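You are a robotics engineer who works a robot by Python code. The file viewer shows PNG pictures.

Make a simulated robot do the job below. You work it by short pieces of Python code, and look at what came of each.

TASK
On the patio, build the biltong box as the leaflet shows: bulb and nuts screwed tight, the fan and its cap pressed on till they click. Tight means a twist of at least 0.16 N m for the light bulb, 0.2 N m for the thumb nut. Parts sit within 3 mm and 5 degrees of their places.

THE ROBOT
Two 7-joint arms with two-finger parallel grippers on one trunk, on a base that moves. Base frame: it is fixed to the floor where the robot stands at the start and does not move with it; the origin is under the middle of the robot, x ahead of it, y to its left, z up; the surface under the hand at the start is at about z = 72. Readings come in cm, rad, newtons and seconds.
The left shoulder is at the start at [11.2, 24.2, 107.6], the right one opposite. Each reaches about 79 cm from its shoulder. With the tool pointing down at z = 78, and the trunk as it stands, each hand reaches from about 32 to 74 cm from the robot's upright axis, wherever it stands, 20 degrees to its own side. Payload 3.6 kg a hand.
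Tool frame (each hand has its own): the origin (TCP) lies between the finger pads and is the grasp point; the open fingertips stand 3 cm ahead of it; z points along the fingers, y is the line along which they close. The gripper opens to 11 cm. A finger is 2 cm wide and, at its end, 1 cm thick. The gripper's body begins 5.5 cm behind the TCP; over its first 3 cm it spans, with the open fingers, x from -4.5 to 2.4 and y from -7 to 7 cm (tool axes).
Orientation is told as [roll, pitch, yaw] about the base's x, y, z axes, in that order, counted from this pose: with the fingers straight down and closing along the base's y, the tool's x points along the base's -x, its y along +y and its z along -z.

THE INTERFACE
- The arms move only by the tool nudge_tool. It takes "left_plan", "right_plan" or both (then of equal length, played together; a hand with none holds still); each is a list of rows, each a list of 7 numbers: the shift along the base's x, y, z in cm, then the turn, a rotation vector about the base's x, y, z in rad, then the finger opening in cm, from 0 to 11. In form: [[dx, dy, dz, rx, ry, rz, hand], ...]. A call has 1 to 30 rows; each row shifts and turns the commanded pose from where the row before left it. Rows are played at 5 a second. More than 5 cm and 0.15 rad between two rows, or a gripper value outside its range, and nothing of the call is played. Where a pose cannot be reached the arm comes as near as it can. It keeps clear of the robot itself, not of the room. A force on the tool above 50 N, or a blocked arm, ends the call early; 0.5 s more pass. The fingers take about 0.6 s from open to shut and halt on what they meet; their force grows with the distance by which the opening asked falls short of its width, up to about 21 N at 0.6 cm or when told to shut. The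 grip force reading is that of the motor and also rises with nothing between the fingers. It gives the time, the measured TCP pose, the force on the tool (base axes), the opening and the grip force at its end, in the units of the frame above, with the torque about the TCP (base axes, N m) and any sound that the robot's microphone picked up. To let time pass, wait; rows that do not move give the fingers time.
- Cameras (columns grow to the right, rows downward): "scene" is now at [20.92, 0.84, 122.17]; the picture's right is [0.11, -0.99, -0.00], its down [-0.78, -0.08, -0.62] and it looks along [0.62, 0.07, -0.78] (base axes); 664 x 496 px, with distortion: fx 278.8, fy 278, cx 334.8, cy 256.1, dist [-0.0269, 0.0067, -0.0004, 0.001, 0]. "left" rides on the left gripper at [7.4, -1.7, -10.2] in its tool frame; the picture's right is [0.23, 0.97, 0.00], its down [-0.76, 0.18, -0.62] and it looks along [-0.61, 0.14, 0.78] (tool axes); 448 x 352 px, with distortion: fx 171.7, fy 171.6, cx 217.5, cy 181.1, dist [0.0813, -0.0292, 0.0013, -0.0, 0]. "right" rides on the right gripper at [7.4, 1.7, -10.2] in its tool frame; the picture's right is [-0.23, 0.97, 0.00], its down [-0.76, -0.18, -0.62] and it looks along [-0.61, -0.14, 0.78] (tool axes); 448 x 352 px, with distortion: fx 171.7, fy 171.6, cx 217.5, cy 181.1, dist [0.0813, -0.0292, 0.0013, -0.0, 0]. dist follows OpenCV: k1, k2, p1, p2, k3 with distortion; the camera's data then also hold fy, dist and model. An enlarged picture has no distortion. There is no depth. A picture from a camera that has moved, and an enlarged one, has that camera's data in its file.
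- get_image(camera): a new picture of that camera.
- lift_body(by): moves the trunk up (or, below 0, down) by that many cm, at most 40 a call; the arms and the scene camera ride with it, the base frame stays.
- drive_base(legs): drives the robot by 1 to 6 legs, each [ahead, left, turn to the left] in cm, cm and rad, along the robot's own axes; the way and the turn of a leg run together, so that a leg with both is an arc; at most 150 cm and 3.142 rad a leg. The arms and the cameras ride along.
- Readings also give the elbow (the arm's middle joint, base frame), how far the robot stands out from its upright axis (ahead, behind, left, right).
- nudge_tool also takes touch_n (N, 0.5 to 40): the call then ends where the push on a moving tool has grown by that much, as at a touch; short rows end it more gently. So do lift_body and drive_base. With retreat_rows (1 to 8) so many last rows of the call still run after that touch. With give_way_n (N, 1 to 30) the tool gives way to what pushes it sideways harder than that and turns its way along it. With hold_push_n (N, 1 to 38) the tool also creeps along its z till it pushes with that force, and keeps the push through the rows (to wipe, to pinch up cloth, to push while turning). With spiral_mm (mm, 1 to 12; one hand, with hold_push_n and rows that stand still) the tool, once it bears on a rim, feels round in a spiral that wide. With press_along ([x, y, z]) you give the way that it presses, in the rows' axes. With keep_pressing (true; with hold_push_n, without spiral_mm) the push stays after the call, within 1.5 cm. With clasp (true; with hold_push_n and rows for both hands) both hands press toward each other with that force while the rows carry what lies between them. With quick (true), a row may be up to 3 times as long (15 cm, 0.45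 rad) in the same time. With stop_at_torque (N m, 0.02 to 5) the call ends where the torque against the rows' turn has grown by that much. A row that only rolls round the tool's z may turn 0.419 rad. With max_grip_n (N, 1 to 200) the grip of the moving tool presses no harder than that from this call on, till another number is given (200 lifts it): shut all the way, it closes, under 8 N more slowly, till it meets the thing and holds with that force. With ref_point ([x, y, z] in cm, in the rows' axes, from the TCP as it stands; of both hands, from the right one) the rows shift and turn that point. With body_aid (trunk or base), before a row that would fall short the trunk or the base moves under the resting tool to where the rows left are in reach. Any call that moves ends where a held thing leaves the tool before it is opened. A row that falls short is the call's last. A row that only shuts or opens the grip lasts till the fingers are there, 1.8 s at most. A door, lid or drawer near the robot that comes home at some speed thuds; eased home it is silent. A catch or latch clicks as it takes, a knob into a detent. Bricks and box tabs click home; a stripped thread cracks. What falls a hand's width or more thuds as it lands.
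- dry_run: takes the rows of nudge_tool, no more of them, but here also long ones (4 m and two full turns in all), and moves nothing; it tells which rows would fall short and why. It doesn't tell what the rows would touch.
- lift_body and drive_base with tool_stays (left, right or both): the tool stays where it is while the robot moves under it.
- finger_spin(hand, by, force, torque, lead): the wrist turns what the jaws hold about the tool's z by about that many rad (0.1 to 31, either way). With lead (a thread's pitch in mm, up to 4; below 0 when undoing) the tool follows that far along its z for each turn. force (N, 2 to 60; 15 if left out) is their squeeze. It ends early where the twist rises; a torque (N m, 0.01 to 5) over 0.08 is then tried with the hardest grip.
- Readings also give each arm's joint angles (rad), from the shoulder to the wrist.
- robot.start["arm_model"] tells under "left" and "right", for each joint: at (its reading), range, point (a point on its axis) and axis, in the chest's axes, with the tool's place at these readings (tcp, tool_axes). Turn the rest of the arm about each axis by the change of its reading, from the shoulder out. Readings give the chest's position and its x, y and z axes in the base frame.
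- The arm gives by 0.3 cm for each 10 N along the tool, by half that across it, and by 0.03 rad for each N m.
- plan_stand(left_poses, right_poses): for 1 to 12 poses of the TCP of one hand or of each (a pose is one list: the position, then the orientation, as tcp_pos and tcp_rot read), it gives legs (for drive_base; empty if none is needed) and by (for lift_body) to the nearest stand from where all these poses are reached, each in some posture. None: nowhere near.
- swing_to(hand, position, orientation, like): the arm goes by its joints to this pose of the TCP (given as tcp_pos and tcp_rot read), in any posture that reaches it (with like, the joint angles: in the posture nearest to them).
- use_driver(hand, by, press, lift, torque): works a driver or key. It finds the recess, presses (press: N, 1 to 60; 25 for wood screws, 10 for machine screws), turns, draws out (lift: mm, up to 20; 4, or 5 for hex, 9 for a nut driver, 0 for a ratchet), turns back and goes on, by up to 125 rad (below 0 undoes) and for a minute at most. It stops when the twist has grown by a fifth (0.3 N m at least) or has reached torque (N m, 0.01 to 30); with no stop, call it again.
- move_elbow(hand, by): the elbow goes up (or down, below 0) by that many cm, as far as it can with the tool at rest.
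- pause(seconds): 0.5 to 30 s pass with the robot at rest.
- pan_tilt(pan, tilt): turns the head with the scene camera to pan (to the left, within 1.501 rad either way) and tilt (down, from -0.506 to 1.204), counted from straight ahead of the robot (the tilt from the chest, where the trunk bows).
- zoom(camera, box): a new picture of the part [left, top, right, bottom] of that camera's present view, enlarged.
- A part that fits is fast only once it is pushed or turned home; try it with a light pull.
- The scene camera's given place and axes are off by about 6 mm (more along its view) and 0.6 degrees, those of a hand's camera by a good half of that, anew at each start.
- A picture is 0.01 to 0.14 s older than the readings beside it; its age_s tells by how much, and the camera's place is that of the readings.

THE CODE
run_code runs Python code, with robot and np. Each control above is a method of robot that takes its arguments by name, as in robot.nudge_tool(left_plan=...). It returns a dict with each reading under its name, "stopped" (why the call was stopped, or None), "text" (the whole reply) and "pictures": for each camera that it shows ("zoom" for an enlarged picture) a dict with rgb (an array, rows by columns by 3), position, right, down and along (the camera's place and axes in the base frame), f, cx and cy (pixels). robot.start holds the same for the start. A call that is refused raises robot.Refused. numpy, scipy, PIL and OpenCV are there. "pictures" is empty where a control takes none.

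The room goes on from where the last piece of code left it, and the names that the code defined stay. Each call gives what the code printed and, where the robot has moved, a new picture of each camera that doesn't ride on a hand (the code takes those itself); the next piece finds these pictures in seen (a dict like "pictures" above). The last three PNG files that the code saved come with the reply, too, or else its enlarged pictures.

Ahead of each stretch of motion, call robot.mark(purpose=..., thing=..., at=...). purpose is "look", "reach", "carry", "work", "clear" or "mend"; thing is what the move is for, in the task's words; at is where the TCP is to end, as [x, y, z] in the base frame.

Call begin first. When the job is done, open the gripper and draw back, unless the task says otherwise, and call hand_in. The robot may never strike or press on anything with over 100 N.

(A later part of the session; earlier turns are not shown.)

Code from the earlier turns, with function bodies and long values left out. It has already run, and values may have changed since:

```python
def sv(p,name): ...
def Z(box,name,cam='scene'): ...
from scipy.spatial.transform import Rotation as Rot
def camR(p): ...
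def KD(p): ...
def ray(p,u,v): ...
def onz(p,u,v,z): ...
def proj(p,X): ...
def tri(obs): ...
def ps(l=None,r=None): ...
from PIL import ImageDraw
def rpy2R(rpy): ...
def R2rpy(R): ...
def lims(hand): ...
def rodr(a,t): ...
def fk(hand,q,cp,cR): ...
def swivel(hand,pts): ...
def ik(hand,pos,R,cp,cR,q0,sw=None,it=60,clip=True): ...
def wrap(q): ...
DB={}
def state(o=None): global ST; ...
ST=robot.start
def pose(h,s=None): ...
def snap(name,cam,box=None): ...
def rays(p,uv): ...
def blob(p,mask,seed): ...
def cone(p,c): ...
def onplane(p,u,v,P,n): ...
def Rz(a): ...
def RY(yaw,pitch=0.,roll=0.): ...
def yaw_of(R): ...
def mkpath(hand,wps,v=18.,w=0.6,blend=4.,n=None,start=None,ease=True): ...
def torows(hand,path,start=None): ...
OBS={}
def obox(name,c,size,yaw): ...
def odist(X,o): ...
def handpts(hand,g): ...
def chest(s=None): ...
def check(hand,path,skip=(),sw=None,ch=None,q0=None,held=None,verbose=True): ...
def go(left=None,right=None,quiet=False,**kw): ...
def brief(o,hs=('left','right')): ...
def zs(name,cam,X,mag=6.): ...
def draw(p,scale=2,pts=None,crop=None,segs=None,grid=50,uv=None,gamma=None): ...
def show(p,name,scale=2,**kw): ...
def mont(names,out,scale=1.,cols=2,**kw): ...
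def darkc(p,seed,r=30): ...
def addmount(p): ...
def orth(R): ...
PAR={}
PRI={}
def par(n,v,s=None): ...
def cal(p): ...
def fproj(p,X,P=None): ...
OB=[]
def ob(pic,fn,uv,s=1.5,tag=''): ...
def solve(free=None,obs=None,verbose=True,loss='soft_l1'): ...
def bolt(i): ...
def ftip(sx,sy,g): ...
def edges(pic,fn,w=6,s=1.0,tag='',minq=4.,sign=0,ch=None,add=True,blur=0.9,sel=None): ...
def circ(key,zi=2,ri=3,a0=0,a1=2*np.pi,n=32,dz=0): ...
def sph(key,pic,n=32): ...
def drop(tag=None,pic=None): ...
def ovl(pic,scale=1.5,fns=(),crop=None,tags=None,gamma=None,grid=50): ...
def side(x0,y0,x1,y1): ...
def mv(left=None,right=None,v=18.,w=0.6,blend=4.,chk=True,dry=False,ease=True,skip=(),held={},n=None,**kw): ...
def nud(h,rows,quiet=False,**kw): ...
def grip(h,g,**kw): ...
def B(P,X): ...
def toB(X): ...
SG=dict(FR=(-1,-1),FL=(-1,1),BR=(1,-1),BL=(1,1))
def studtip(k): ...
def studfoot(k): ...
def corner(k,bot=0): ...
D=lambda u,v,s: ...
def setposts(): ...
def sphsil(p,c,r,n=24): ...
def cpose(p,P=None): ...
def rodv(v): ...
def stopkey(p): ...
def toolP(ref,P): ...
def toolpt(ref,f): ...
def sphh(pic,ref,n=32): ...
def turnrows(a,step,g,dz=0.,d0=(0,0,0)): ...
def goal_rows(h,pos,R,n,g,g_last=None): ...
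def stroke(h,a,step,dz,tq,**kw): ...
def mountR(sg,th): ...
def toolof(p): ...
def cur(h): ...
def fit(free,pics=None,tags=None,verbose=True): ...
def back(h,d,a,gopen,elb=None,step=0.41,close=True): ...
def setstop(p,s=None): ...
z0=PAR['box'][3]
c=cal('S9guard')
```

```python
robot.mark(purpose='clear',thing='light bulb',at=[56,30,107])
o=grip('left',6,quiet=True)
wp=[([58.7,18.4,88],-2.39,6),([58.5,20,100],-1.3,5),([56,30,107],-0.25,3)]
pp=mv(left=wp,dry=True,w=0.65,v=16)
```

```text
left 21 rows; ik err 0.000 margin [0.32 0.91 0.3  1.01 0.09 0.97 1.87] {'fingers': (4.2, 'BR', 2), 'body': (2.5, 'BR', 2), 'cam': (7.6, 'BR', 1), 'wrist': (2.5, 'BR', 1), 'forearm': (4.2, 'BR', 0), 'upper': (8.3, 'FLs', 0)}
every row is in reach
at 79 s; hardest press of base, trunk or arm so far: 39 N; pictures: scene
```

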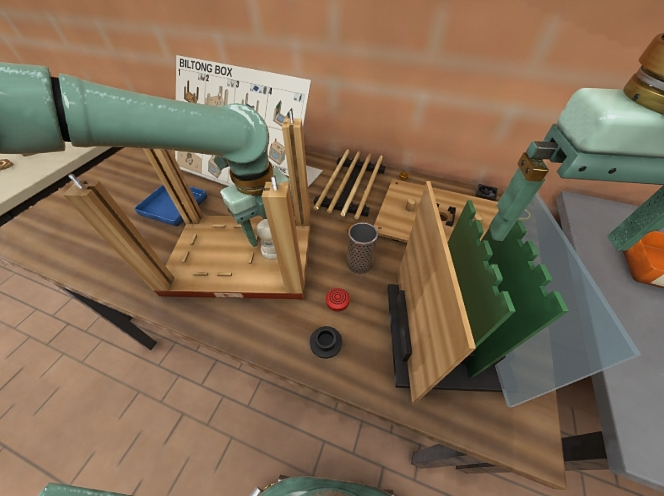

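```python
o=mv(left=wp,w=0.65,v=16,chk=False)
snap('L10','left'); zs('L10a','left',B(PAR,[0,0,0]),1.7); snap('R10','right'); snap('S10','scene')
robot.mark(purpose='reach',thing='tray and bulb guard',at=[56,30,120])
o=robot.lift_body(by=13); state(o); brief(o); print(o['chest position'],o['chest axes'],o['stands out'],o['head pan, tilt'])
mont(['L10','L10a'],'z1.png',1.6)
```

```text
t 83.1 stopped: None {}
  left [56.07, 29.88, 107.04] [0.005, -0.002, -0.25] F [0.5, -0.6, -0.5] T [-0.03, 0.0, 0.01] gap 3.07 0.0 elb [30.42, 43.73, 122.48] q [ 2.54  0.75 -2.08  1.46  2.73 -2.02  1.01]
  TEXT: left joints allow a turn about the tool's z of: [4.538, -2.269] | hardest press of base, trunk or arm so far: 39 N | stops so far: 1
   true left [ 55.87  29.93 107.12] [0.003, -0.001, -0.25]
t 85.2 stopped: None {}
  left [56.37, 29.91, 119.92] [0.005, -0.005, -0.252] F [0.7, -0.2, 0.5] T [0.02, 0.01, 0.03] gap 3.07 0.1 elb [30.07, 41.2, 133.19] q [ 2.2   0.66 -1.87  1.19  2.67 -2.16  1.  ]
  right [42.04, -19.87, 117.07] [0.0, 0.008, 0.001] F [-0.1, -0.2, 1.1] T [-0.01, 0.01, 0.03] gap 11.0 0.1 elb [27.64, -44.7, 131.45] q [ 2.17  0.8  -1.66  1.94 -1.88  2.09 -2.71]
  TEXT: hardest press of base, trunk or arm so far: 39 N | stops so far: 1
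[4.67, -0.02, 121.22] [[0.992, 0.0, -0.1265], [0.0, 1.0, -0.0001], [0.1265, 0.0001, 0.992]] [61.6, 27.0, 48.3, 51.1] [0.106, 0.897]
at 85 s; hardest press of base, trunk or arm so far: 39 N; pictures: scene, z1.png
```

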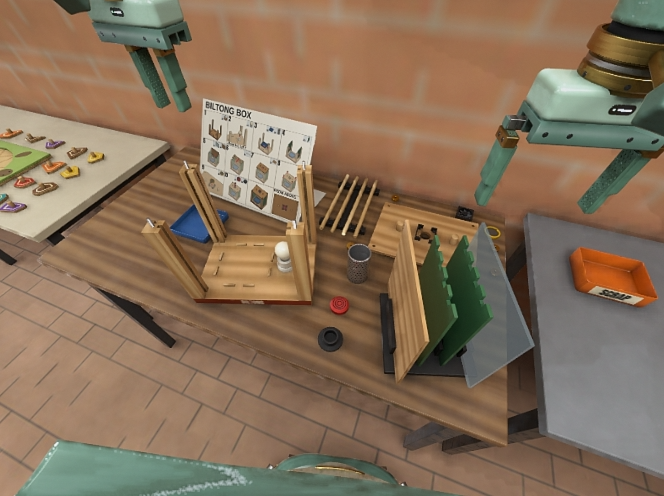

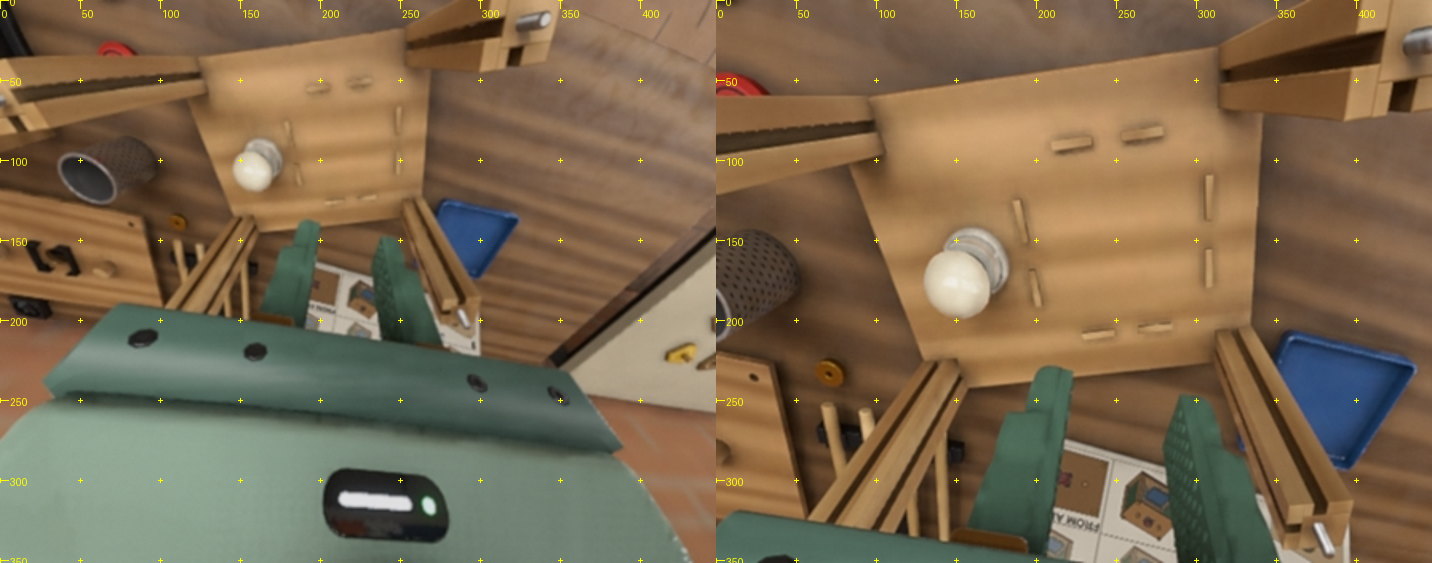

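```python
def survey(tag,items,cam='scene'):
    p=robot.get_image(camera=cam)['pictures'][cam]; snap(tag,cam); W,H=p['rgb'].shape[1::-1]
    for k,(X,m) in items.items():
        if ((np.array(X)-p['position'])@camR(p))[2]<1: continue
        u,v=proj(p,X)[0]
        if 0<u<W and 0<v<H: zs(tag+k,cam,(u,v),m)
def ITEMS():
    d={k:(studfoot(k)(PAR),6) for k in SG}
    d.update(tray=([73.6,50,74],6),guard=([59,-1,78],6),rods=([78,3,75],6),lid=([77,-20,75],5),far=([82,-38,73],6),nutB=([91,-11.5,73],6),rackN=([35,-17,97],3.5),rackF=([54,-16,97],4),base=(B(PAR,[0,0,0]),4))
    return d
survey('S11',ITEMS()); survey('L11',{k:(v[0],4) for k,v in ITEMS().items()},'left'); survey('R11',{k:(v[0],3) for k,v in ITEMS().items()},'right')
print([k for k in DB if k[1:3]=='11'])
def chest_for(x,y,h,zc):
    b=max(0.261-0.0103*(zc-108.16),0); c=np.array([35.9*np.sin(b)+0.05,0,zc]); return np.array([x,y,0])+Rz(h)@c,Rz(h)@Rot.from_rotvec([0,b,0]).as_matrix()
def tryp(h,pos,R,ch,sws=(1.2,1.6,2.0),q0=None):
    R=RY(R) if np.isscalar(R) else R
    for sw in sws:
        q,e,pts=ik(h,pos,R,*ch,ST[h+'_joint angles'] if q0 is None else q0,sw); lo,hi=lims(h)
        print(' ',h,np.array(pos),'sw',sw,'err %.3f'%e,q,'minmargin %.2f'%np.minimum(q-lo,hi-q).min(),'elb',pts[3])
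ch=chest_for(19,24,0,121.2)
tryp('left',[75,56.7,76],-0.225,ch); tryp('left',[58,23.2,78.5],-2.0,ch); tryp('right',[59,-1,80.5],0,ch); tryp('right',[58.7,18.4,83],0,ch)
ch=chest_for(19,24,0,128)
tryp('right',[44,-20,95],0.06,ch,(1.5,)); tryp('right',[44,-20,124],0.06,ch,(1.5,)); tryp('right',[56.8,39,124],0.09,ch,(1.5,)); tryp('right',[48.6,25,124],-1.48,ch,(1.5,)); tryp('right',[48.6,25,97],-1.48,ch,(1.5,))
```

```text
['S11', 'S11FR', 'S11FL', 'S11BR', 'S11BL', 'S11tray', 'S11guard', 'S11rods', 'S11lid', 'S11far', 'S11nutB', 'S11rackN', 'S11rackF', 'S11base', 'L11', 'L11FR', 'L11FL', 'L11BR', 'L11BL', 'L11tray', 'L11guard', 'L11rods', 'L11lid', 'L11far', 'L11nutB', 'L11base', 'R11', 'R11FR', 'R11FL', 'R11BR', 'R11guard', 'R11rods', 'R11lid', 'R11far', 'R11nutB', 'R11rackN', 'R11rackF', 'R11base']
  left [75.  56.7 76. ] sw 1.2 err 0.000 [ 1.    0.54 -1.05  0.91  1.49 -1.56  0.52] minmargin 0.87 elb [ 47.99  61.98 103.97]
  left [75.  56.7 76. ] sw 1.6 err 0.000 [ 1.19  0.59 -1.51  0.91  1.74 -1.34  0.51] minmargin 0.87 elb [ 49.73  63.   107.62]
  left [75.  56.7 76. ] sw 2.0 err 0.000 [ 1.39  0.56 -1.98  0.91  2.02 -1.12  0.44] minmargin 0.58 elb [ 51.72  62.38 111.24]
  left [58.  23.2 78.5] sw 1.2 err 0.000 [ 1.07  0.18 -1.56  1.54  1.49 -1.75 -0.06] minmargin 0.58 elb [ 50.78  50.77 102.53]
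  left [58.  23.2 78.5] sw 1.6 err 0.000 [ 1.34  0.13 -1.9   1.54  1.6  -1.42 -0.05] minmargin 0.53 elb [ 54.44  49.56 108.9 ]
  left [58.  23.2 78.5] sw 2.0 err 0.000 [ 1.57  0.01 -2.22  1.54  1.73 -1.08 -0.09] minmargin 0.35 elb [ 56.26  46.03 115.2 ]
  right [59.  -1.  80.5] sw 1.2 err 0.000 [ 0.68  0.83 -0.98  1.9  -2.83  1.86 -2.86] minmargin 0.03 elb [ 38.86 -21.59 102.3 ]
  right [59.  -1.  80.5] sw 1.6 err 0.000 [ 1.15  0.92 -1.6   1.9  -2.48  1.49 -2.51] minmargin 0.38 elb [ 43.58 -23.24 109.76]
  right [59.  -1.  80.5] sw 2.0 err 0.000 [ 1.61  0.82 -2.2   1.9  -2.2   1.11 -2.23] minmargin 0.36 elb [ 48.34 -21.32 117.14]
  right [58.7 18.4 83. ] sw 1.2 err 0.000 [ 1.08  0.38 -1.45  1.77 -2.77  1.9  -2.4 ] minmargin 0.10 elb [ 50.15  -9.2  103.74]
  right [58.7 18.4 83. ] sw 1.6 err 0.000 [ 1.4   0.36 -1.83  1.77 -2.38  1.52 -2.08] minmargin 0.48 elb [ 54.1   -8.64 111.24]
  right [58.7 18.4 83. ] sw 2.0 err 0.000 [ 1.68  0.24 -2.19  1.77 -2.04  1.14 -1.86] minmargin 0.38 elb [ 56.37  -5.17 118.64]
  right [ 44 -20  95] sw 1.5 err 0.368 [ 2.38  1.98 -2.57  2.22 -2.54  1.75 -3.  ] minmargin 0.00 elb [ 16.8  -29.46 118.57]
  right [ 44 -20 124] sw 1.5 err 0.444 [ 2.97  1.44 -2.57  2.23 -2.07  2.39 -3.  ] minmargin 0.00 elb [ 26.68 -30.91 132.67]
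  right [ 56.8  39.  124. ] sw 1.5 err 0.000 [ 1.85 -0.3  -1.3   1.12 -2.34  2.34 -2.63] minmargin 0.10 elb [ 51.12  11.8  134.86]
  right [ 48.6  25.  124. ] sw 1.5 err 0.000 [ 1.82  0.16 -1.24  1.93 -2.11  2.32 -0.67] minmargin 0.54 elb [ 53.54  -2.27 134.63]
  right [48.6 25.  97. ] sw 1.5 err 0.000 [ 1.38  0.19 -1.74  1.98 -2.43  1.77 -0.39] minmargin 0.43 elb [ 53.14  -3.35 119.73]
at 85 s; hardest press of base, trunk or arm so far: 39 N; pictures: 224_zoom.png, 225_zoom.png, 226_zoom.png
```

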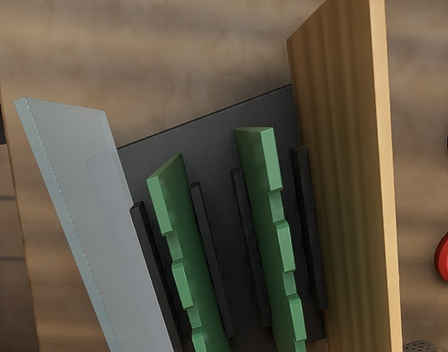

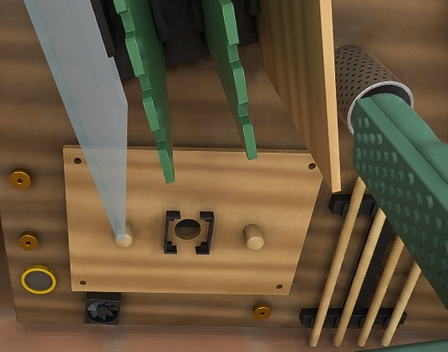

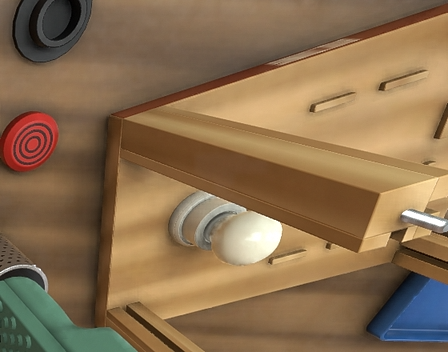

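```python
robot.mark(purpose='reach',thing='tray and bulb guard',at=[75,54.5,120])
o=robot.drive_base(legs=[[18.8,24.5,0]]); state(o); brief(o); print(o['robot x, y, heading'],o['chest position'],o['stands out'])
survey('S12',ITEMS()); survey('L12',{k:(v[0],4) for k,v in ITEMS().items()},'left'); survey('R12',{k:(v[0],3) for k,v in ITEMS().items()},'right')
mont(['L12','R12','L12tray','R12guard'],'z1.png',1.5)
```

```text
t 88.7 stopped: None {}
  left [74.9, 55.25, 119.99] [0.002, 0.002, -0.243] F [0.2, 0.2, 0.0] T [-0.01, -0.02, 0.02] gap 3.07 0.1 elb [48.72, 65.89, 133.06] q [ 2.2   0.65 -1.87  1.18  2.68 -2.17  1.  ]
  right [61.09, 5.34, 117.24] [-0.001, 0.005, 0.008] F [-0.4, 0.5, -0.5] T [0.02, -0.01, -0.02] gap 11.0 0.0 elb [47.03, -19.4, 131.82] q [ 2.17  0.8  -1.66  1.94 -1.88  2.09 -2.71]
  TEXT: hardest press of base, trunk or arm so far: 39 N | stops so far: 1
[18.89, 24.87, 0.009] [23.4, 24.75, 121.32] [61.8, 31.7, 48.1, 51.1]
at 89 s; hardest press of base, trunk or arm so far: 39 N; pictures: scene, z1.png
```

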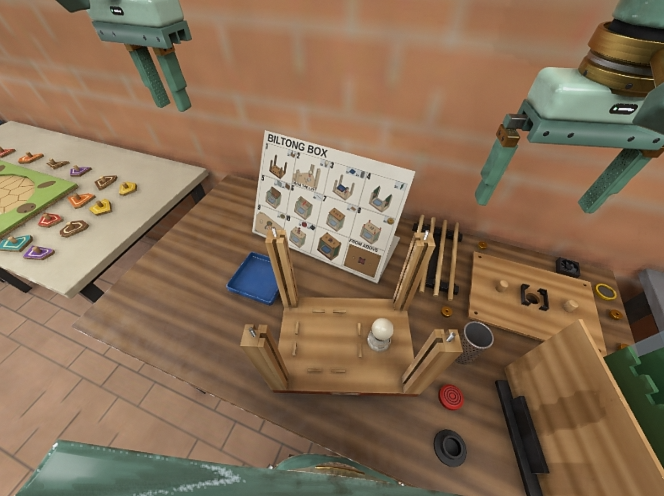

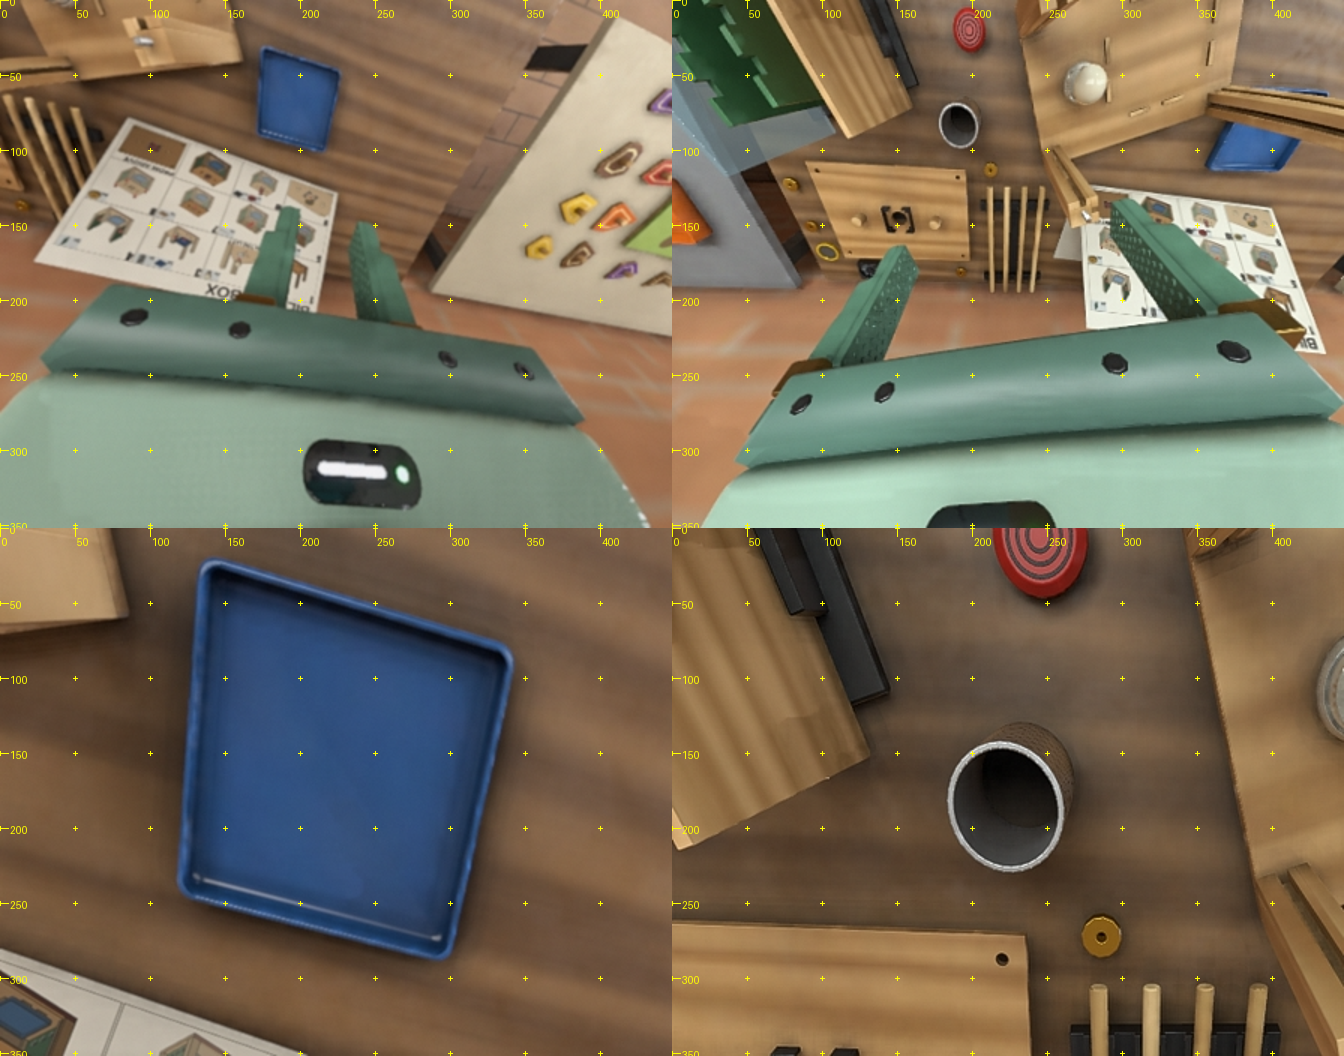

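```python
def around(n,X,half=60,scale=3,**kw):
    p=cal(n); u,v=proj(p,X)[0]; H,W=p['rgb'].shape[:2]; u=int(np.clip(u,half,W-half)); v=int(np.clip(v,half,H-half))
    im=draw(p,scale,crop=[u-half,v-half,u+half,v+half],grid=20,**kw); ImageDraw.Draw(im).text((40,im.size[1]-14),n,fill=(255,255,255)); return im
mont([around('S12'+k,studfoot(k)(PAR),110,2.2,pts=[studtip(k)(PAR),studfoot(k)(PAR)]) for k in ('BL','BR','FL','FR')],'z1.png')
mont([around(n+k,studfoot(k)(PAR),80,2.4,pts=[studtip(k)(PAR),studfoot(k)(PAR)]) for n,k in (('L11','FL'),('L11','FR'),('L11','BL'),('L12','BL'),('R12','BR'),('R11','FR'))],'z2.png',cols=3)
```

```text
at 89 s; hardest press of base, trunk or arm so far: 39 N; pictures: z1.png, z2.png
```

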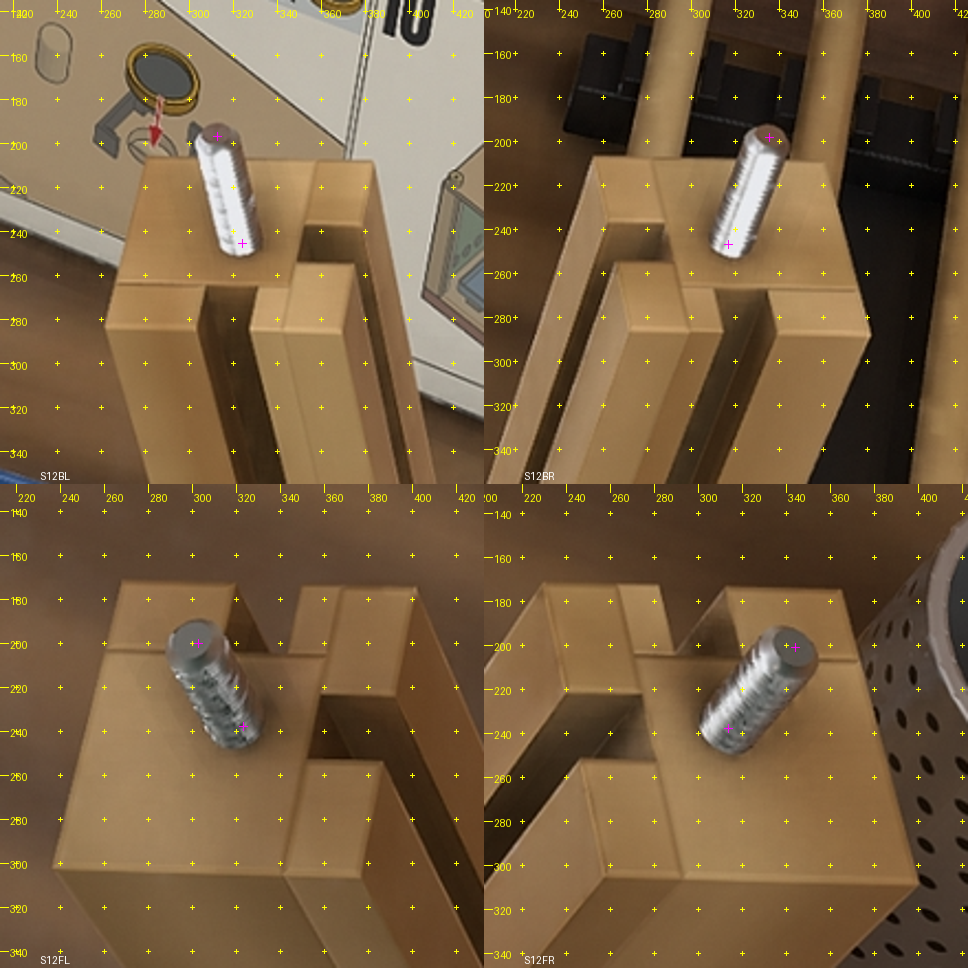

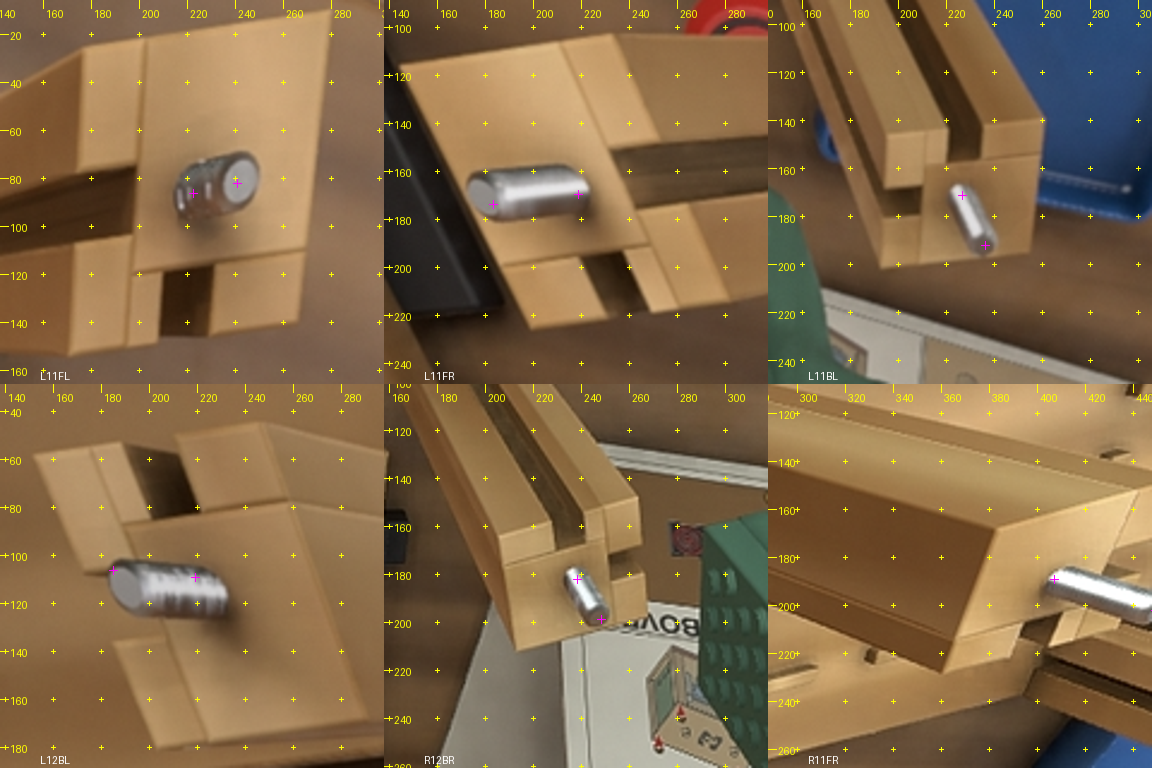

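```python
TILES=[]
def amont(items,out,half=60,scale=3,cols=2,**kw):
    """items: (pic, centre3D or pixel, dict of draw kwargs)"""
    global TILES; TILES=[]; ims=[]; T=int(2*half*scale)
    for i,it in enumerate(items):
        n,X=it[:2]; p=cal(n); u,v=proj(p,X)[0] if len(X)==3 else X; H,W=p['rgb'].shape[:2]; u=int(np.clip(u,half,W-half)); v=int(np.clip(v,half,H-half))
        k=dict(kw); k.update(it[2] if len(it)>2 else {}); k.setdefault('grid',0)
        im=draw(p,scale,crop=[u-half,v-half,u+half,v+half],**k); ImageDraw.Draw(im).text((4,im.size[1]-14),n,fill=(255,255,255)); ims.append(im)
        TILES.append((n,T*(i%cols),T*(i//cols),T,u-half,v-half,scale))
    if out: mont(ims,out,cols=cols)
    return TILES
def clk(x,y,T=None):
    for n,x0,y0,S,u0,v0,s in (T or TILES):
        if x0<=x<x0+S and y0<=y<y0+S: return n,((x-x0+.5)/s-.5+u0,(y-y0+.5)/s-.5+v0)
T1=amont([('S12'+k,studfoot(k)(PAR)) for k in ('BL','BR','FL','FR')],None,110,2.2)
T2=amont([(n+k,studfoot(k)(PAR)) for n,k in (('L11','FL'),('L11','FR'),('L11','BL'),('L12','BL'),('R12','BR'),('R11','FR'))],None,80,2.4,3)
# pa: Ao Ai Al Af0 Af1 ; pb: Bo Bi Bl Bs0 Bs1
par('pa',[10.8,8.6,7.8,9.1,9.7]); par('pb',[14.9,12.6,11.8,13.1,13.7])
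PP={1:(0,0),2:(2,0),3:(2,4),4:(2,3),5:(2,2),6:(3,2),7:(4,2),8:(0,2),9:(1,4),10:(1,3),11:(3,1),12:(4,1)}
def postpt(k,i,z=None): return lambda P:B(P,[SG[k][0]*P['pa'][PP[i][0]],SG[k][1]*P['pb'][PP[i][1]],P['stud'][2] if z is None else z])
C1={'BL':{1:(145,158),8:(372,161),7:(362,224),12:(305,225),11:(298,263),6:(353,263),5:(341,332),4:(250,330),10:(257,287),9:(205,286),3:(197,329),2:(106,328),0:(217,134)},
'BR':{8:(592,156),1:(824,161),7:(606,224),12:(663,225),6:(616,262),11:(672,264),5:(628,332),4:(722,333),10:(714,289),9:(768,290),3:(777,335),2:(870,335),0:(768,134)},
'FL':{2:(122,582),3:(235,584),4:(301,587),5:(416,588),6:(396,696),11:(321,695),12:(309,758),7:(383,761),8:(361,879),1:(53,868),10:(288,654),0:(195,641)},
'FR':{5:(545,583),4:(661,586),3:(725,588),2:(841,590),6:(566,693),11:(641,694),7:(580,759),12:(654,760),8:(606,876),1:(917,884),10:(674,654),0:(793,648)}}
C2=[('FL',{1:(329,10),8:(83,46),7:(76,173),6:(74,244),5:(68,355),4:(157,342),3:(209,334),2:(298,321),10:(163,269),9:(214,262),0:(240,178)}),
('FR',{1:(400,64),8:(613,34),7:(660,141),6:(688,203),5:(733,300),4:(652,311),3:(608,316),2:(531,328),0:(484,194)}),
('BL',{5:(887,133),4:(947,129),3:(984,126),2:(1045,121),1:(1030,252),8:(880,268),7:(882,215),6:(884,188),0:(984,243)}),
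('BL',{5:(34,456),4:(122,443),3:(176,435),2:(264,422),1:(368,719),8:(158,748),7:(113,642),6:(84,573),0:(127,595)}),
('BR',{2:(499,537),3:(551,521),4:(586,511),5:(638,497),6:(641,546),7:(643,573),8:(647,618),1:(515,651),0:(598,617)}),
('FR',{1:(996,529),2:(943,673)})]
for T,CC in ((T1,list(C1.items())),(T2,C2)):
    for k,d in CC:
        for i,xy in d.items():
            n,uv=clk(*xy,T); setstop(n); ob(n,studtip(k) if i==0 else postpt(k,i),uv,1.2,'%s%d'%(k,i))
for n in set(o[0] for o in OB):
    if '_stop' not in DB[n]: setstop(n)
import time; t0=time.time(); solve(verbose=['scene','left','right','box','base','stud','pa','pb','sock']); print(time.time()-t0)
for k in PAR:
    if k.startswith('e_'): print(k,PAR[k][:3],np.round(PAR[k][3:],4).tolist())
```

```text
scene [0.1175, 0.3271, -0.1916, 0.0043, 0.0039, -0.0005] +- [0.067, 0.074, 0.112, 0.001, 0.001, 0.001]
left [-0.0312, 0.0586, 0.1691, -0.0035, 0.0041, 0.0023] +- [0.021, 0.047, 0.091, 0.002, 0.002, 0.001]
right [-0.4289, -0.4653, 0.6531, 0.0026, 0.0025, -0.0033] +- [0.024, 0.049, 0.09, 0.002, 0.002, 0.002]
sock [58.704, 18.387, 78.07, 1.405, 2.097] +- [0.081, 0.055, 0.112, 0.01, 0.015]
box [58.027, 25.826, 0.088, 74.37] +- [0.073, 0.047, 0.001, 0.155]
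base [10.798, 14.908, 2.232] +- [0.077, 0.043, 0.135]
stud [9.418, 13.398, 24.403, 2.113] +- [0.021, 0.022, 0.121, 0.023]
pa [10.997, 8.595, 7.815, 9.038, 9.76] +- [0.02, 0.02, 0.015, 0.019, 0.019]
pb [15.009, 12.587, 11.806, 13.053, 13.777] +- [0.024, 0.023, 0.019, 0.022, 0.024]
cost 58.9 n 887 bad [('L0a', 'cap', 2.8), ('L12BL', 'BL0', 1.9)]
10.842473983764648
e_left_83_31_218_0 [ 0.02 -0.06  0.05] [-0.0003, -0.0004, -0.0002]
e_right_84_-40_209_0 [-0.01  0.07  0.02] [0.0004, 0.0004, 0.0]
e_left_80_9_176_-10 [-0.06 -0.04 -0.04] [0.0006, -0.0003, 0.0004]
e_left_80_8_158_-10 [-0.02  0.1  -0.09] [0.0001, 0.0001, -0.0]
e_left_117_36_174_-10 [ 0.03 -0.04  0.03] [-0.0002, -0.0002, -0.0001]
e_scene_17_13_68_12_1 [ 0.   -0.01  0.01] [-0.0, -0.0003, 0.0]
e_left_112_60_240_-5 [ 0.08  0.04 -0.02] [0.0005, -0.0002, 0.0008]
e_left_150_111_240_-5 [-0.05 -0.05  0.03] [-0.0006, 0.0004, -0.0001]
e_right_122_10_234_0 [0.04 0.03 0.04] [0.0004, -0.0005, 0.0002]
e_right_84_-40_234_0 [-0.01 -0.02 -0.03] [-0.0006, 0.0003, 0.0001]
e_scene_10_0_61_12_1 [-0.01  0.   -0.01] [-0.0, 0.0003, -0.0001]
at 89 s; hardest press of base, trunk or arm so far: 39 N; pictures: none, as the robot has not moved
```

```python
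setposts()
def rectside(key,i,fr=0.85,n=12,dz=0.,inset=0.):
    # key: x,y,yaw,z,ha,hb ; side i: 0:+a 1:+b 2:-a 3:-b
    S=np.linspace(-fr,fr,n)
    def fn(P):
        x,y,yw,z,ha,hb=P[key][:6]; ha=ha-inset; hb=hb-inset
        L=[np.c_[ha+0*S,hb*S],np.c_[-ha*S,hb+0*S],np.c_[-ha+0*S,-hb*S],np.c_[ha*S,-hb+0*S]][i]
        c,s=np.cos(yw),np.sin(yw); return np.c_[x+c*L[:,0]-s*L[:,1],y+s*L[:,0]+c*L[:,1],np.full(len(S),z+dz)]
    return fn
def rect(key,**kw): return [rectside(key,i,**kw) for i in range(4)]
c=cal('L12tray'); T=[onz(c,*D(*x,1.5),74.2) for x in ((199,558-528),(516,650-528),(450,962-528),(176,893-528))]; print(T)
ctr=np.mean(T,0); d=T[3]-T[0]+T[2]-T[1]; yw=np.arctan2(d[1],d[0]); print(ctr,yw,np.linalg.norm(d)/2,np.linalg.norm(T[1]-T[0]+T[2]-T[3])/2)
par('tray',[ctr[0],ctr[1],yw,74.2,6.5,6.75])
X,r=tri([(cal('R12guard'),*D(1006-672,806-528,1.5)),(cal('S9guard'),336,171)]); print(X,r); par('guard',[*X,2.6,2.9])
for n in ('S12tray','S9tray','L12tray','R12guard','S9guard','S12guard','S11guard','R11guard'): setstop(n)
mont([ovl(n,1.2,rect('tray',fr=1)) for n in ('S12tray','S9tray')]+[ovl('L12tray',1.6,rect('tray',fr=1))],'z1.png')
amont([(n,PAR['guard'][:3],dict(segs=[circ('guard')(PAR),circ('guard',ri=4)(PAR)])) for n in ('R12guard','S9guard','S12guard','S11guard')],'z2.png',110,2)
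```

```text
[array([65.91, 45.37, 74.2 ]), array([69.08, 58.35, 74.2 ]), array([81.49, 55.33, 74.2 ]), array([78.19, 42.23, 74.2 ])]
[73.67 50.32 74.2 ] -0.24449589187873252 12.723319436989318 13.43844473340703
[59.22 -0.95 81.89] [0.02, 0.02]
at 89 s; hardest press of base, trunk or arm so far: 39 N; pictures: z1.png, z2.png
```

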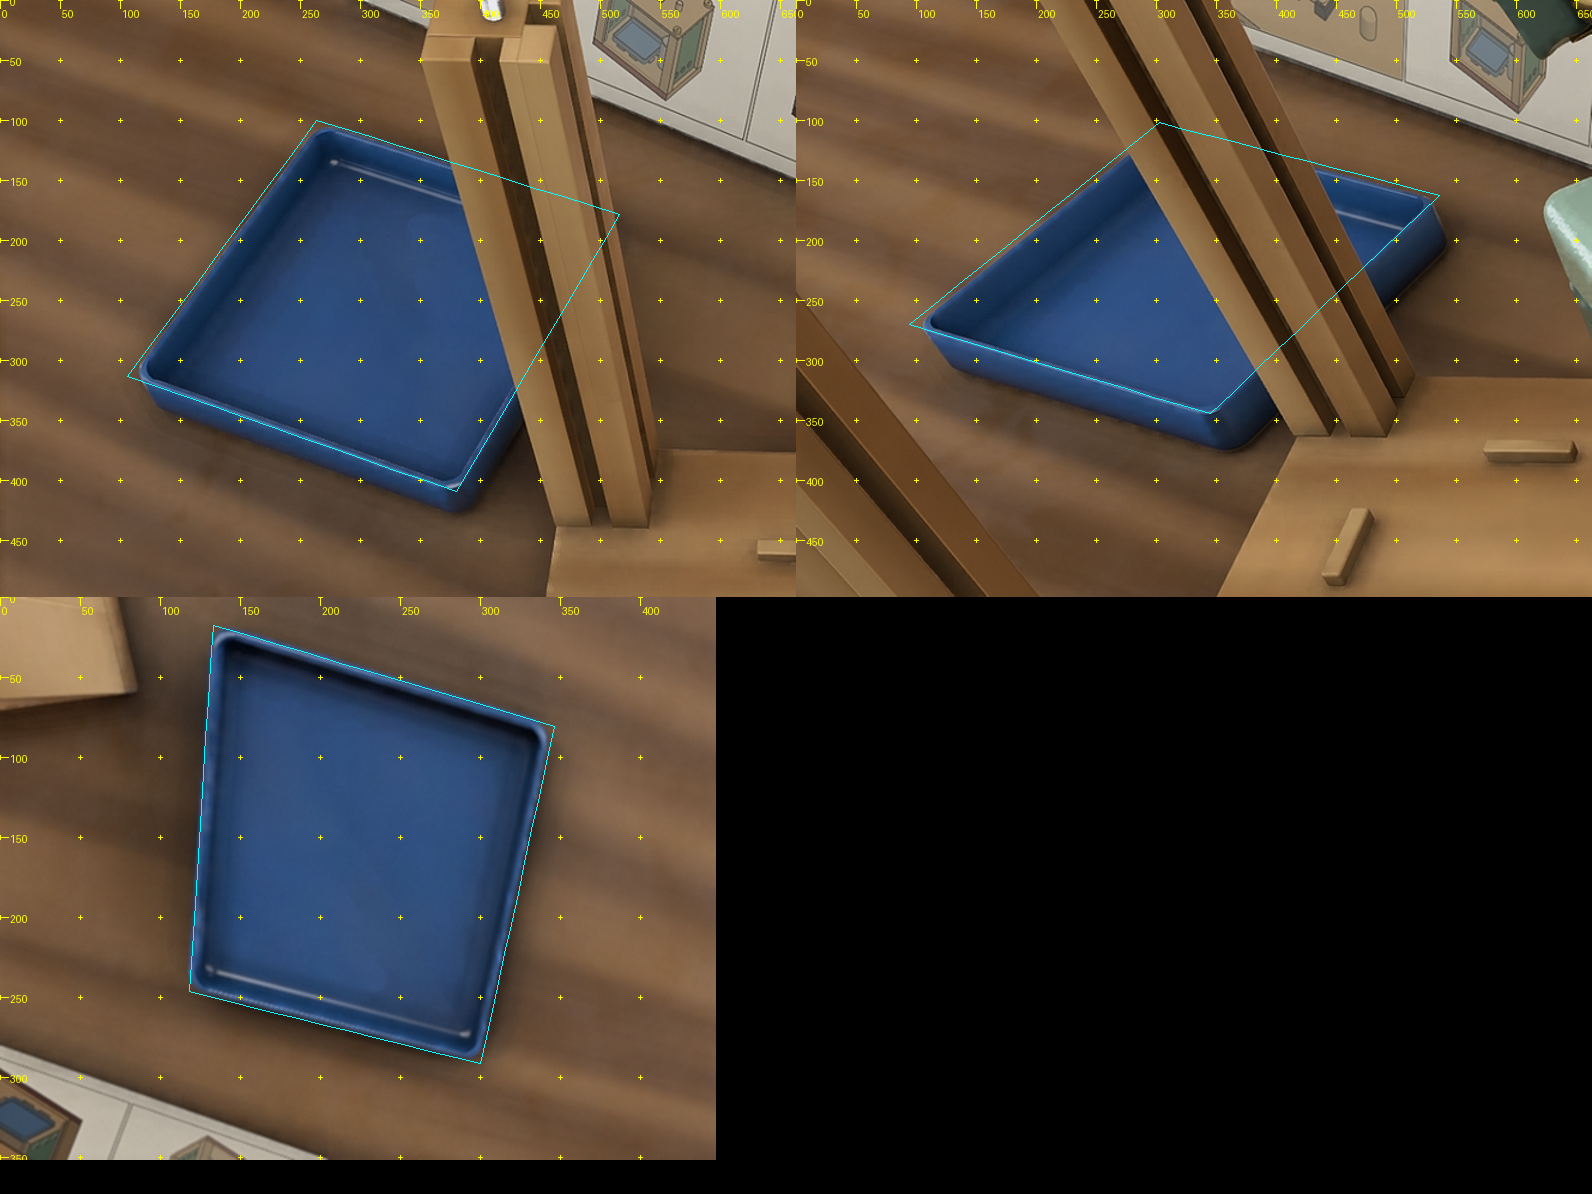

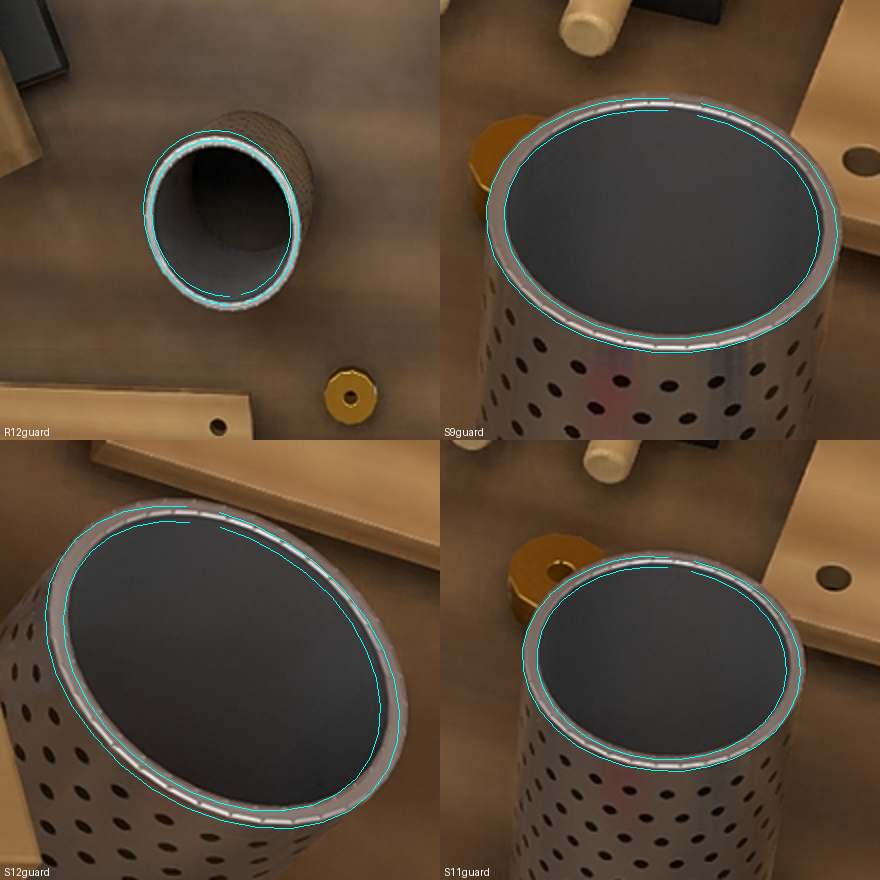

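```python
BL_=[-.5,0,.5]
for it in range(2):
    for i in range(4): edges('L12tray',rectside('tray',i),w=4,tag='tray%d'%i,ch=BL_)
    for n,xm in (('S12tray',(365,999)),('S9tray',(262,445))):
        for i in (0,1): edges(n,rectside('tray',i,n=16),w=7,tag='tray%d'%i,ch=BL_,sel=lambda uv:(uv[:,0]<xm[0])|(uv[:,0]>xm[1]))
    for n in ('R12guard','S9guard','S12guard','S11guard'): edges(n,circ('guard'),w=4,tag='guard',minq=8,ch=[.33,.33,.33])
    fit(['tray','guard'],tags=('tray','guard'),verbose=it==1)
OBS.pop('guard'); obox('leaf',[88.5,42,86],[1,33,28],-0.34); obox('bulb',[58.72,18.45,79],[4.5,4.5,9],0)
for nm,a,b in (('wood',(31.6,-10.7),(56.2,-9.2)),('g1',(35.6,-15.7),(52.6,-14.6)),('g2',(36.1,-20.9),(53,-19.8)),('glass',(32.2,-25.8),(57,-24.2))):
    a=np.array(a);b=np.array(b);d=b-a; obox(nm,[*(a+b)/2,85],[np.linalg.norm(d),1,24],np.arctan2(d[1],d[0]))
x,y,yw,z,ha,hb=PAR['tray']; TG=np.array([x,y,0])+Rz(yw)@[0,hb-0.12,0]; print(TG)
for h in ('left','right'): print(h,swivel(h,fk(h,ST[h+'_joint angles'],*chest())[2]))
wl=[([TG[0],TG[1],100],yw,3.5),([TG[0],TG[1],82],yw,3.5)]
wr=[([59.3,-0.9,103],-0.5,9),([59.3,-0.9,89],-0.6,8.5)]
pp=mv(left=wl,right=wr,dry=True)
for sw in (1.3,): check('left',pp['left'],sw=sw); check('right',pp['right']+[(np.array([59.3,-.9,81.5]),RY(-.6),8.5)],sw=sw)
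```

```text
tray [73.578, 50.247, -0.251, 74.071, 6.513, 6.768] +- [0.016, 0.016, 0.002, 0.026, 0.015, 0.019]
guard [59.311, -1.002, 81.921, 2.623, 2.9] +- [0.027, 0.015, 0.037, 0.009, 1000.0]
cost 11.0 n 228 bad []
[75.23 56.69  0.  ]
left 1.768179517230359
right 1.6828042203689568
left 14 rows; ik err 0.000 margin [0.77 1.05 0.69 1.04 0.19 0.71 2.01] {'fingers': (14.1, 'BL', 6), 'body': (11.6, 'BL', 13), 'cam': (13.0, 'BL', 13), 'wrist': (10.9, 'leaf', 10), 'forearm': (11.9, 'leaf', 13), 'upper': (20.3, 'FLs', 13)}
right 14 rows; ik err 0.000 margin [0.8  1.21 0.77 0.37 0.55 0.79 0.31] {'fingers': (2.7, 'wood', 8), 'body': (2.5, 'wood', 10), 'cam': (3.0, 'FR', 12), 'wrist': (4.0, 'wood', 13), 'forearm': (8.1, 'wood', 13), 'upper': (13.3, 'glass', 13)}
every row is in reach
left 14 rows; ik err 0.000 margin [1.09 1.02 1.29 1.04 0.19 0.2  1.6 ] {'fingers': (14.1, 'BL', 6), 'body': (11.6, 'BL', 13), 'cam': (13.0, 'BL', 13), 'wrist': (10.9, 'leaf', 10), 'forearm': (11.9, 'leaf', 13), 'upper': (18.7, 'FLs', 13)}
right 15 rows; ik err 0.000 margin [1.22 1.16 1.43 0.37 0.14 0.21 0.01] {'fingers': (2.7, 'wood', 8), 'body': (2.5, 'wood', 10), 'cam': (3.0, 'FR', 12), 'wrist': (2.4, 'wood', 14), 'forearm': (-0.0, 'wood', 14), 'upper': (1.6, 'g2', 14)}
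at 89 s; hardest press of base, trunk or arm so far: 39 N; pictures: scene
```

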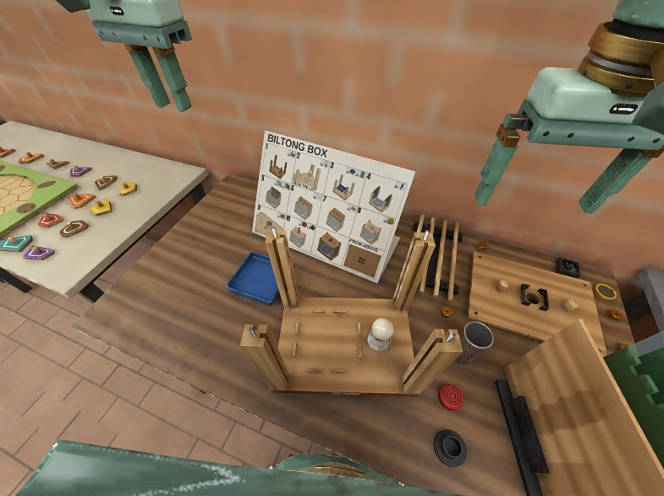

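```python
robot.mark(purpose='reach',thing='tray and bulb guard',at=[75.2,56.7,76])
o=mv(left=wl,right=wr,chk=False)
print({h:swivel(h,fk(h,ST[h+'_joint angles'],*chest())[2]) for h in ('left','right')})
zs('L13tray','left',PAR['tray'][[0,1,3]],1.7); zs('R13guard','right',PAR['guard'][:3],2.5); setstop('L13tray'); setstop('R13guard')
mont([ovl('L13tray',1.3,rect('tray',fr=1)),ovl('R13guard',1.3,[circ('guard')])],'z1.png')
```

```text
t 91.9 stopped: None {}
  left [75.14, 56.4, 81.95] [0.005, 0.0, -0.253] F [-0.1, -0.3, 0.7] T [0.01, 0.0, 0.01] gap 3.48 0.1 elb [50.7, 65.29, 113.24] q [ 1.43  0.64 -1.8   1.08  1.92 -1.33  0.59]
  right [59.35, -0.78, 89.04] [-0.001, 0.002, -0.596] F [-0.2, -0.1, 0.2] T [-0.02, 0.01, 0.01] gap 8.55 0.1 elb [44.44, -24.16, 117.21] q [ 1.52  1.   -1.81  2.04 -2.28  1.52 -1.89]
  TEXT: left joints allow a turn about the tool's z of: [3.665, -2.618] | right joints allow a turn about the tool's z of: [5.411, -1.222] | hardest press of base, trunk or arm so far: 39 N | stops so far: 1
   true left [75.04 56.35 82.05] [0.007, 0.0, -0.255]
   true right [59.32 -0.92 89.06] [-0.0, 0.004, -0.596]
{'left': np.float64(1.8053113640483867), 'right': np.float64(1.7195483893669739)}
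at 92 s; hardest press of base, trunk or arm so far: 39 N; pictures: scene, z1.png
```

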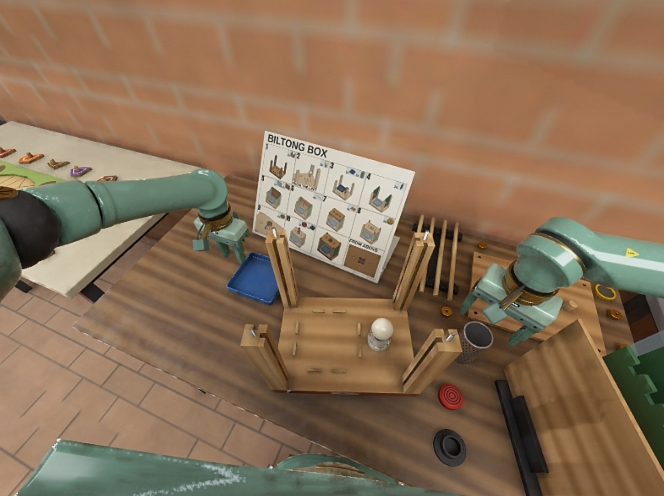

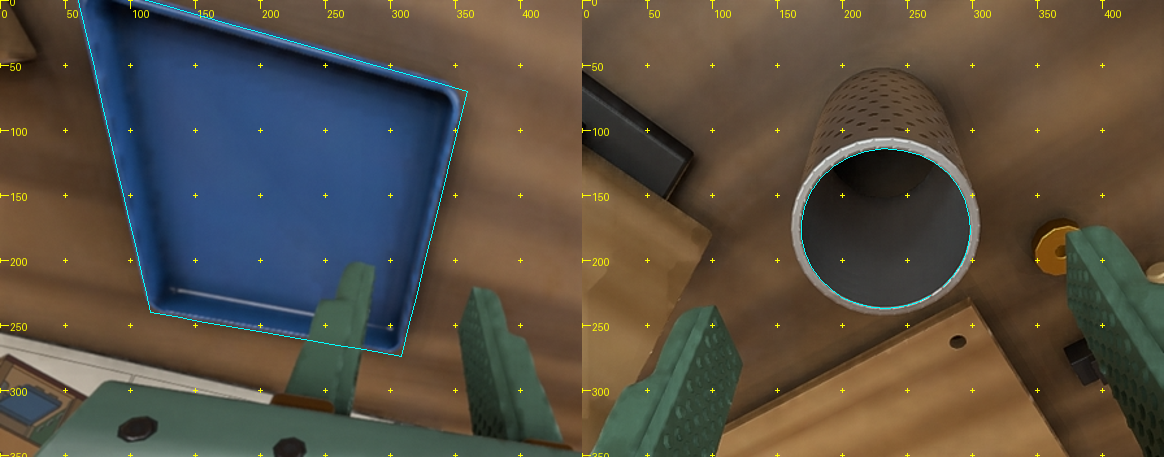

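```python
for k in list(PRI):
    if k.startswith('e_left') or k.startswith('e_right'): PRI[k]=(PRI[k][0],np.array([.12,.12,.1,.002,.002,.002]))
def setstop(p,s=None):
    p=DB[p] if isinstance(p,str) else p
    k=stopkey(p); p['_stop']=k; p['_piv']=toolof(p)[0] if p['cam']!='scene' else np.array(p['position'],float)
    if k not in PAR: par(k,np.zeros(6),s or ([.12,.12,.1,.002,.002,.002] if p['cam']!='scene' else [.06,.06,.05,.001,.001,.0015]))
    return k
for it in range(2):
    for i in range(4): edges('L13tray',rectside('tray',i),w=5,tag='tray%d'%i,ch=BL_,sel=lambda uv:~((uv[:,0]>225)&(uv[:,0]<292)&(uv[:,1]>200)))
    edges('R13guard',circ('guard'),w=3,tag='guard',minq=8,ch=[.33,.33,.33])
    fit(['tray','guard',setstop('L13tray'),setstop('R13guard')],tags=('tray','guard'),verbose=it==1)
tl,Rl=toolP('L13tray',PAR); tr,Rr=toolP('R13guard',PAR); print(tl,tr)
x,y,yw,z,ha,hb=PAR['tray']; TG=np.array([x,y,z])+Rz(yw)@[0,hb-0.12,0]; print(TG-tl,PAR['guard'][:3]-tr)
```

```text
tray [73.575, 50.249, -0.25, 74.075, 6.517, 6.76] +- [0.016, 0.015, 0.002, 0.026, 0.014, 0.017]
guard [59.31, -1.002, 81.921, 2.623, 2.9] +- [0.027, 0.015, 0.036, 0.009, 1000.0]
e_left_150_113_164_-5 [0.127, 0.056, 0.017, 0.0, 0.0, -0.0] +- [0.03, 0.033, 0.044, 0.002, 0.002, 0.002]
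e_right_119_-2_178_-12 [0.035, -0.002, 0.017, -0.0, -0.0, 0.0] +- [0.039, 0.036, 0.076, 0.002, 0.002, 0.002]
cost 12.4 n 313 bad []
[75.17 56.41 82.07] [59.36 -0.92 89.08]
[ 0.05  0.27 -7.99] [-0.05 -0.08 -7.16]
at 92 s; hardest press of base, trunk or arm so far: 39 N; pictures: none, as the robot has not moved
```

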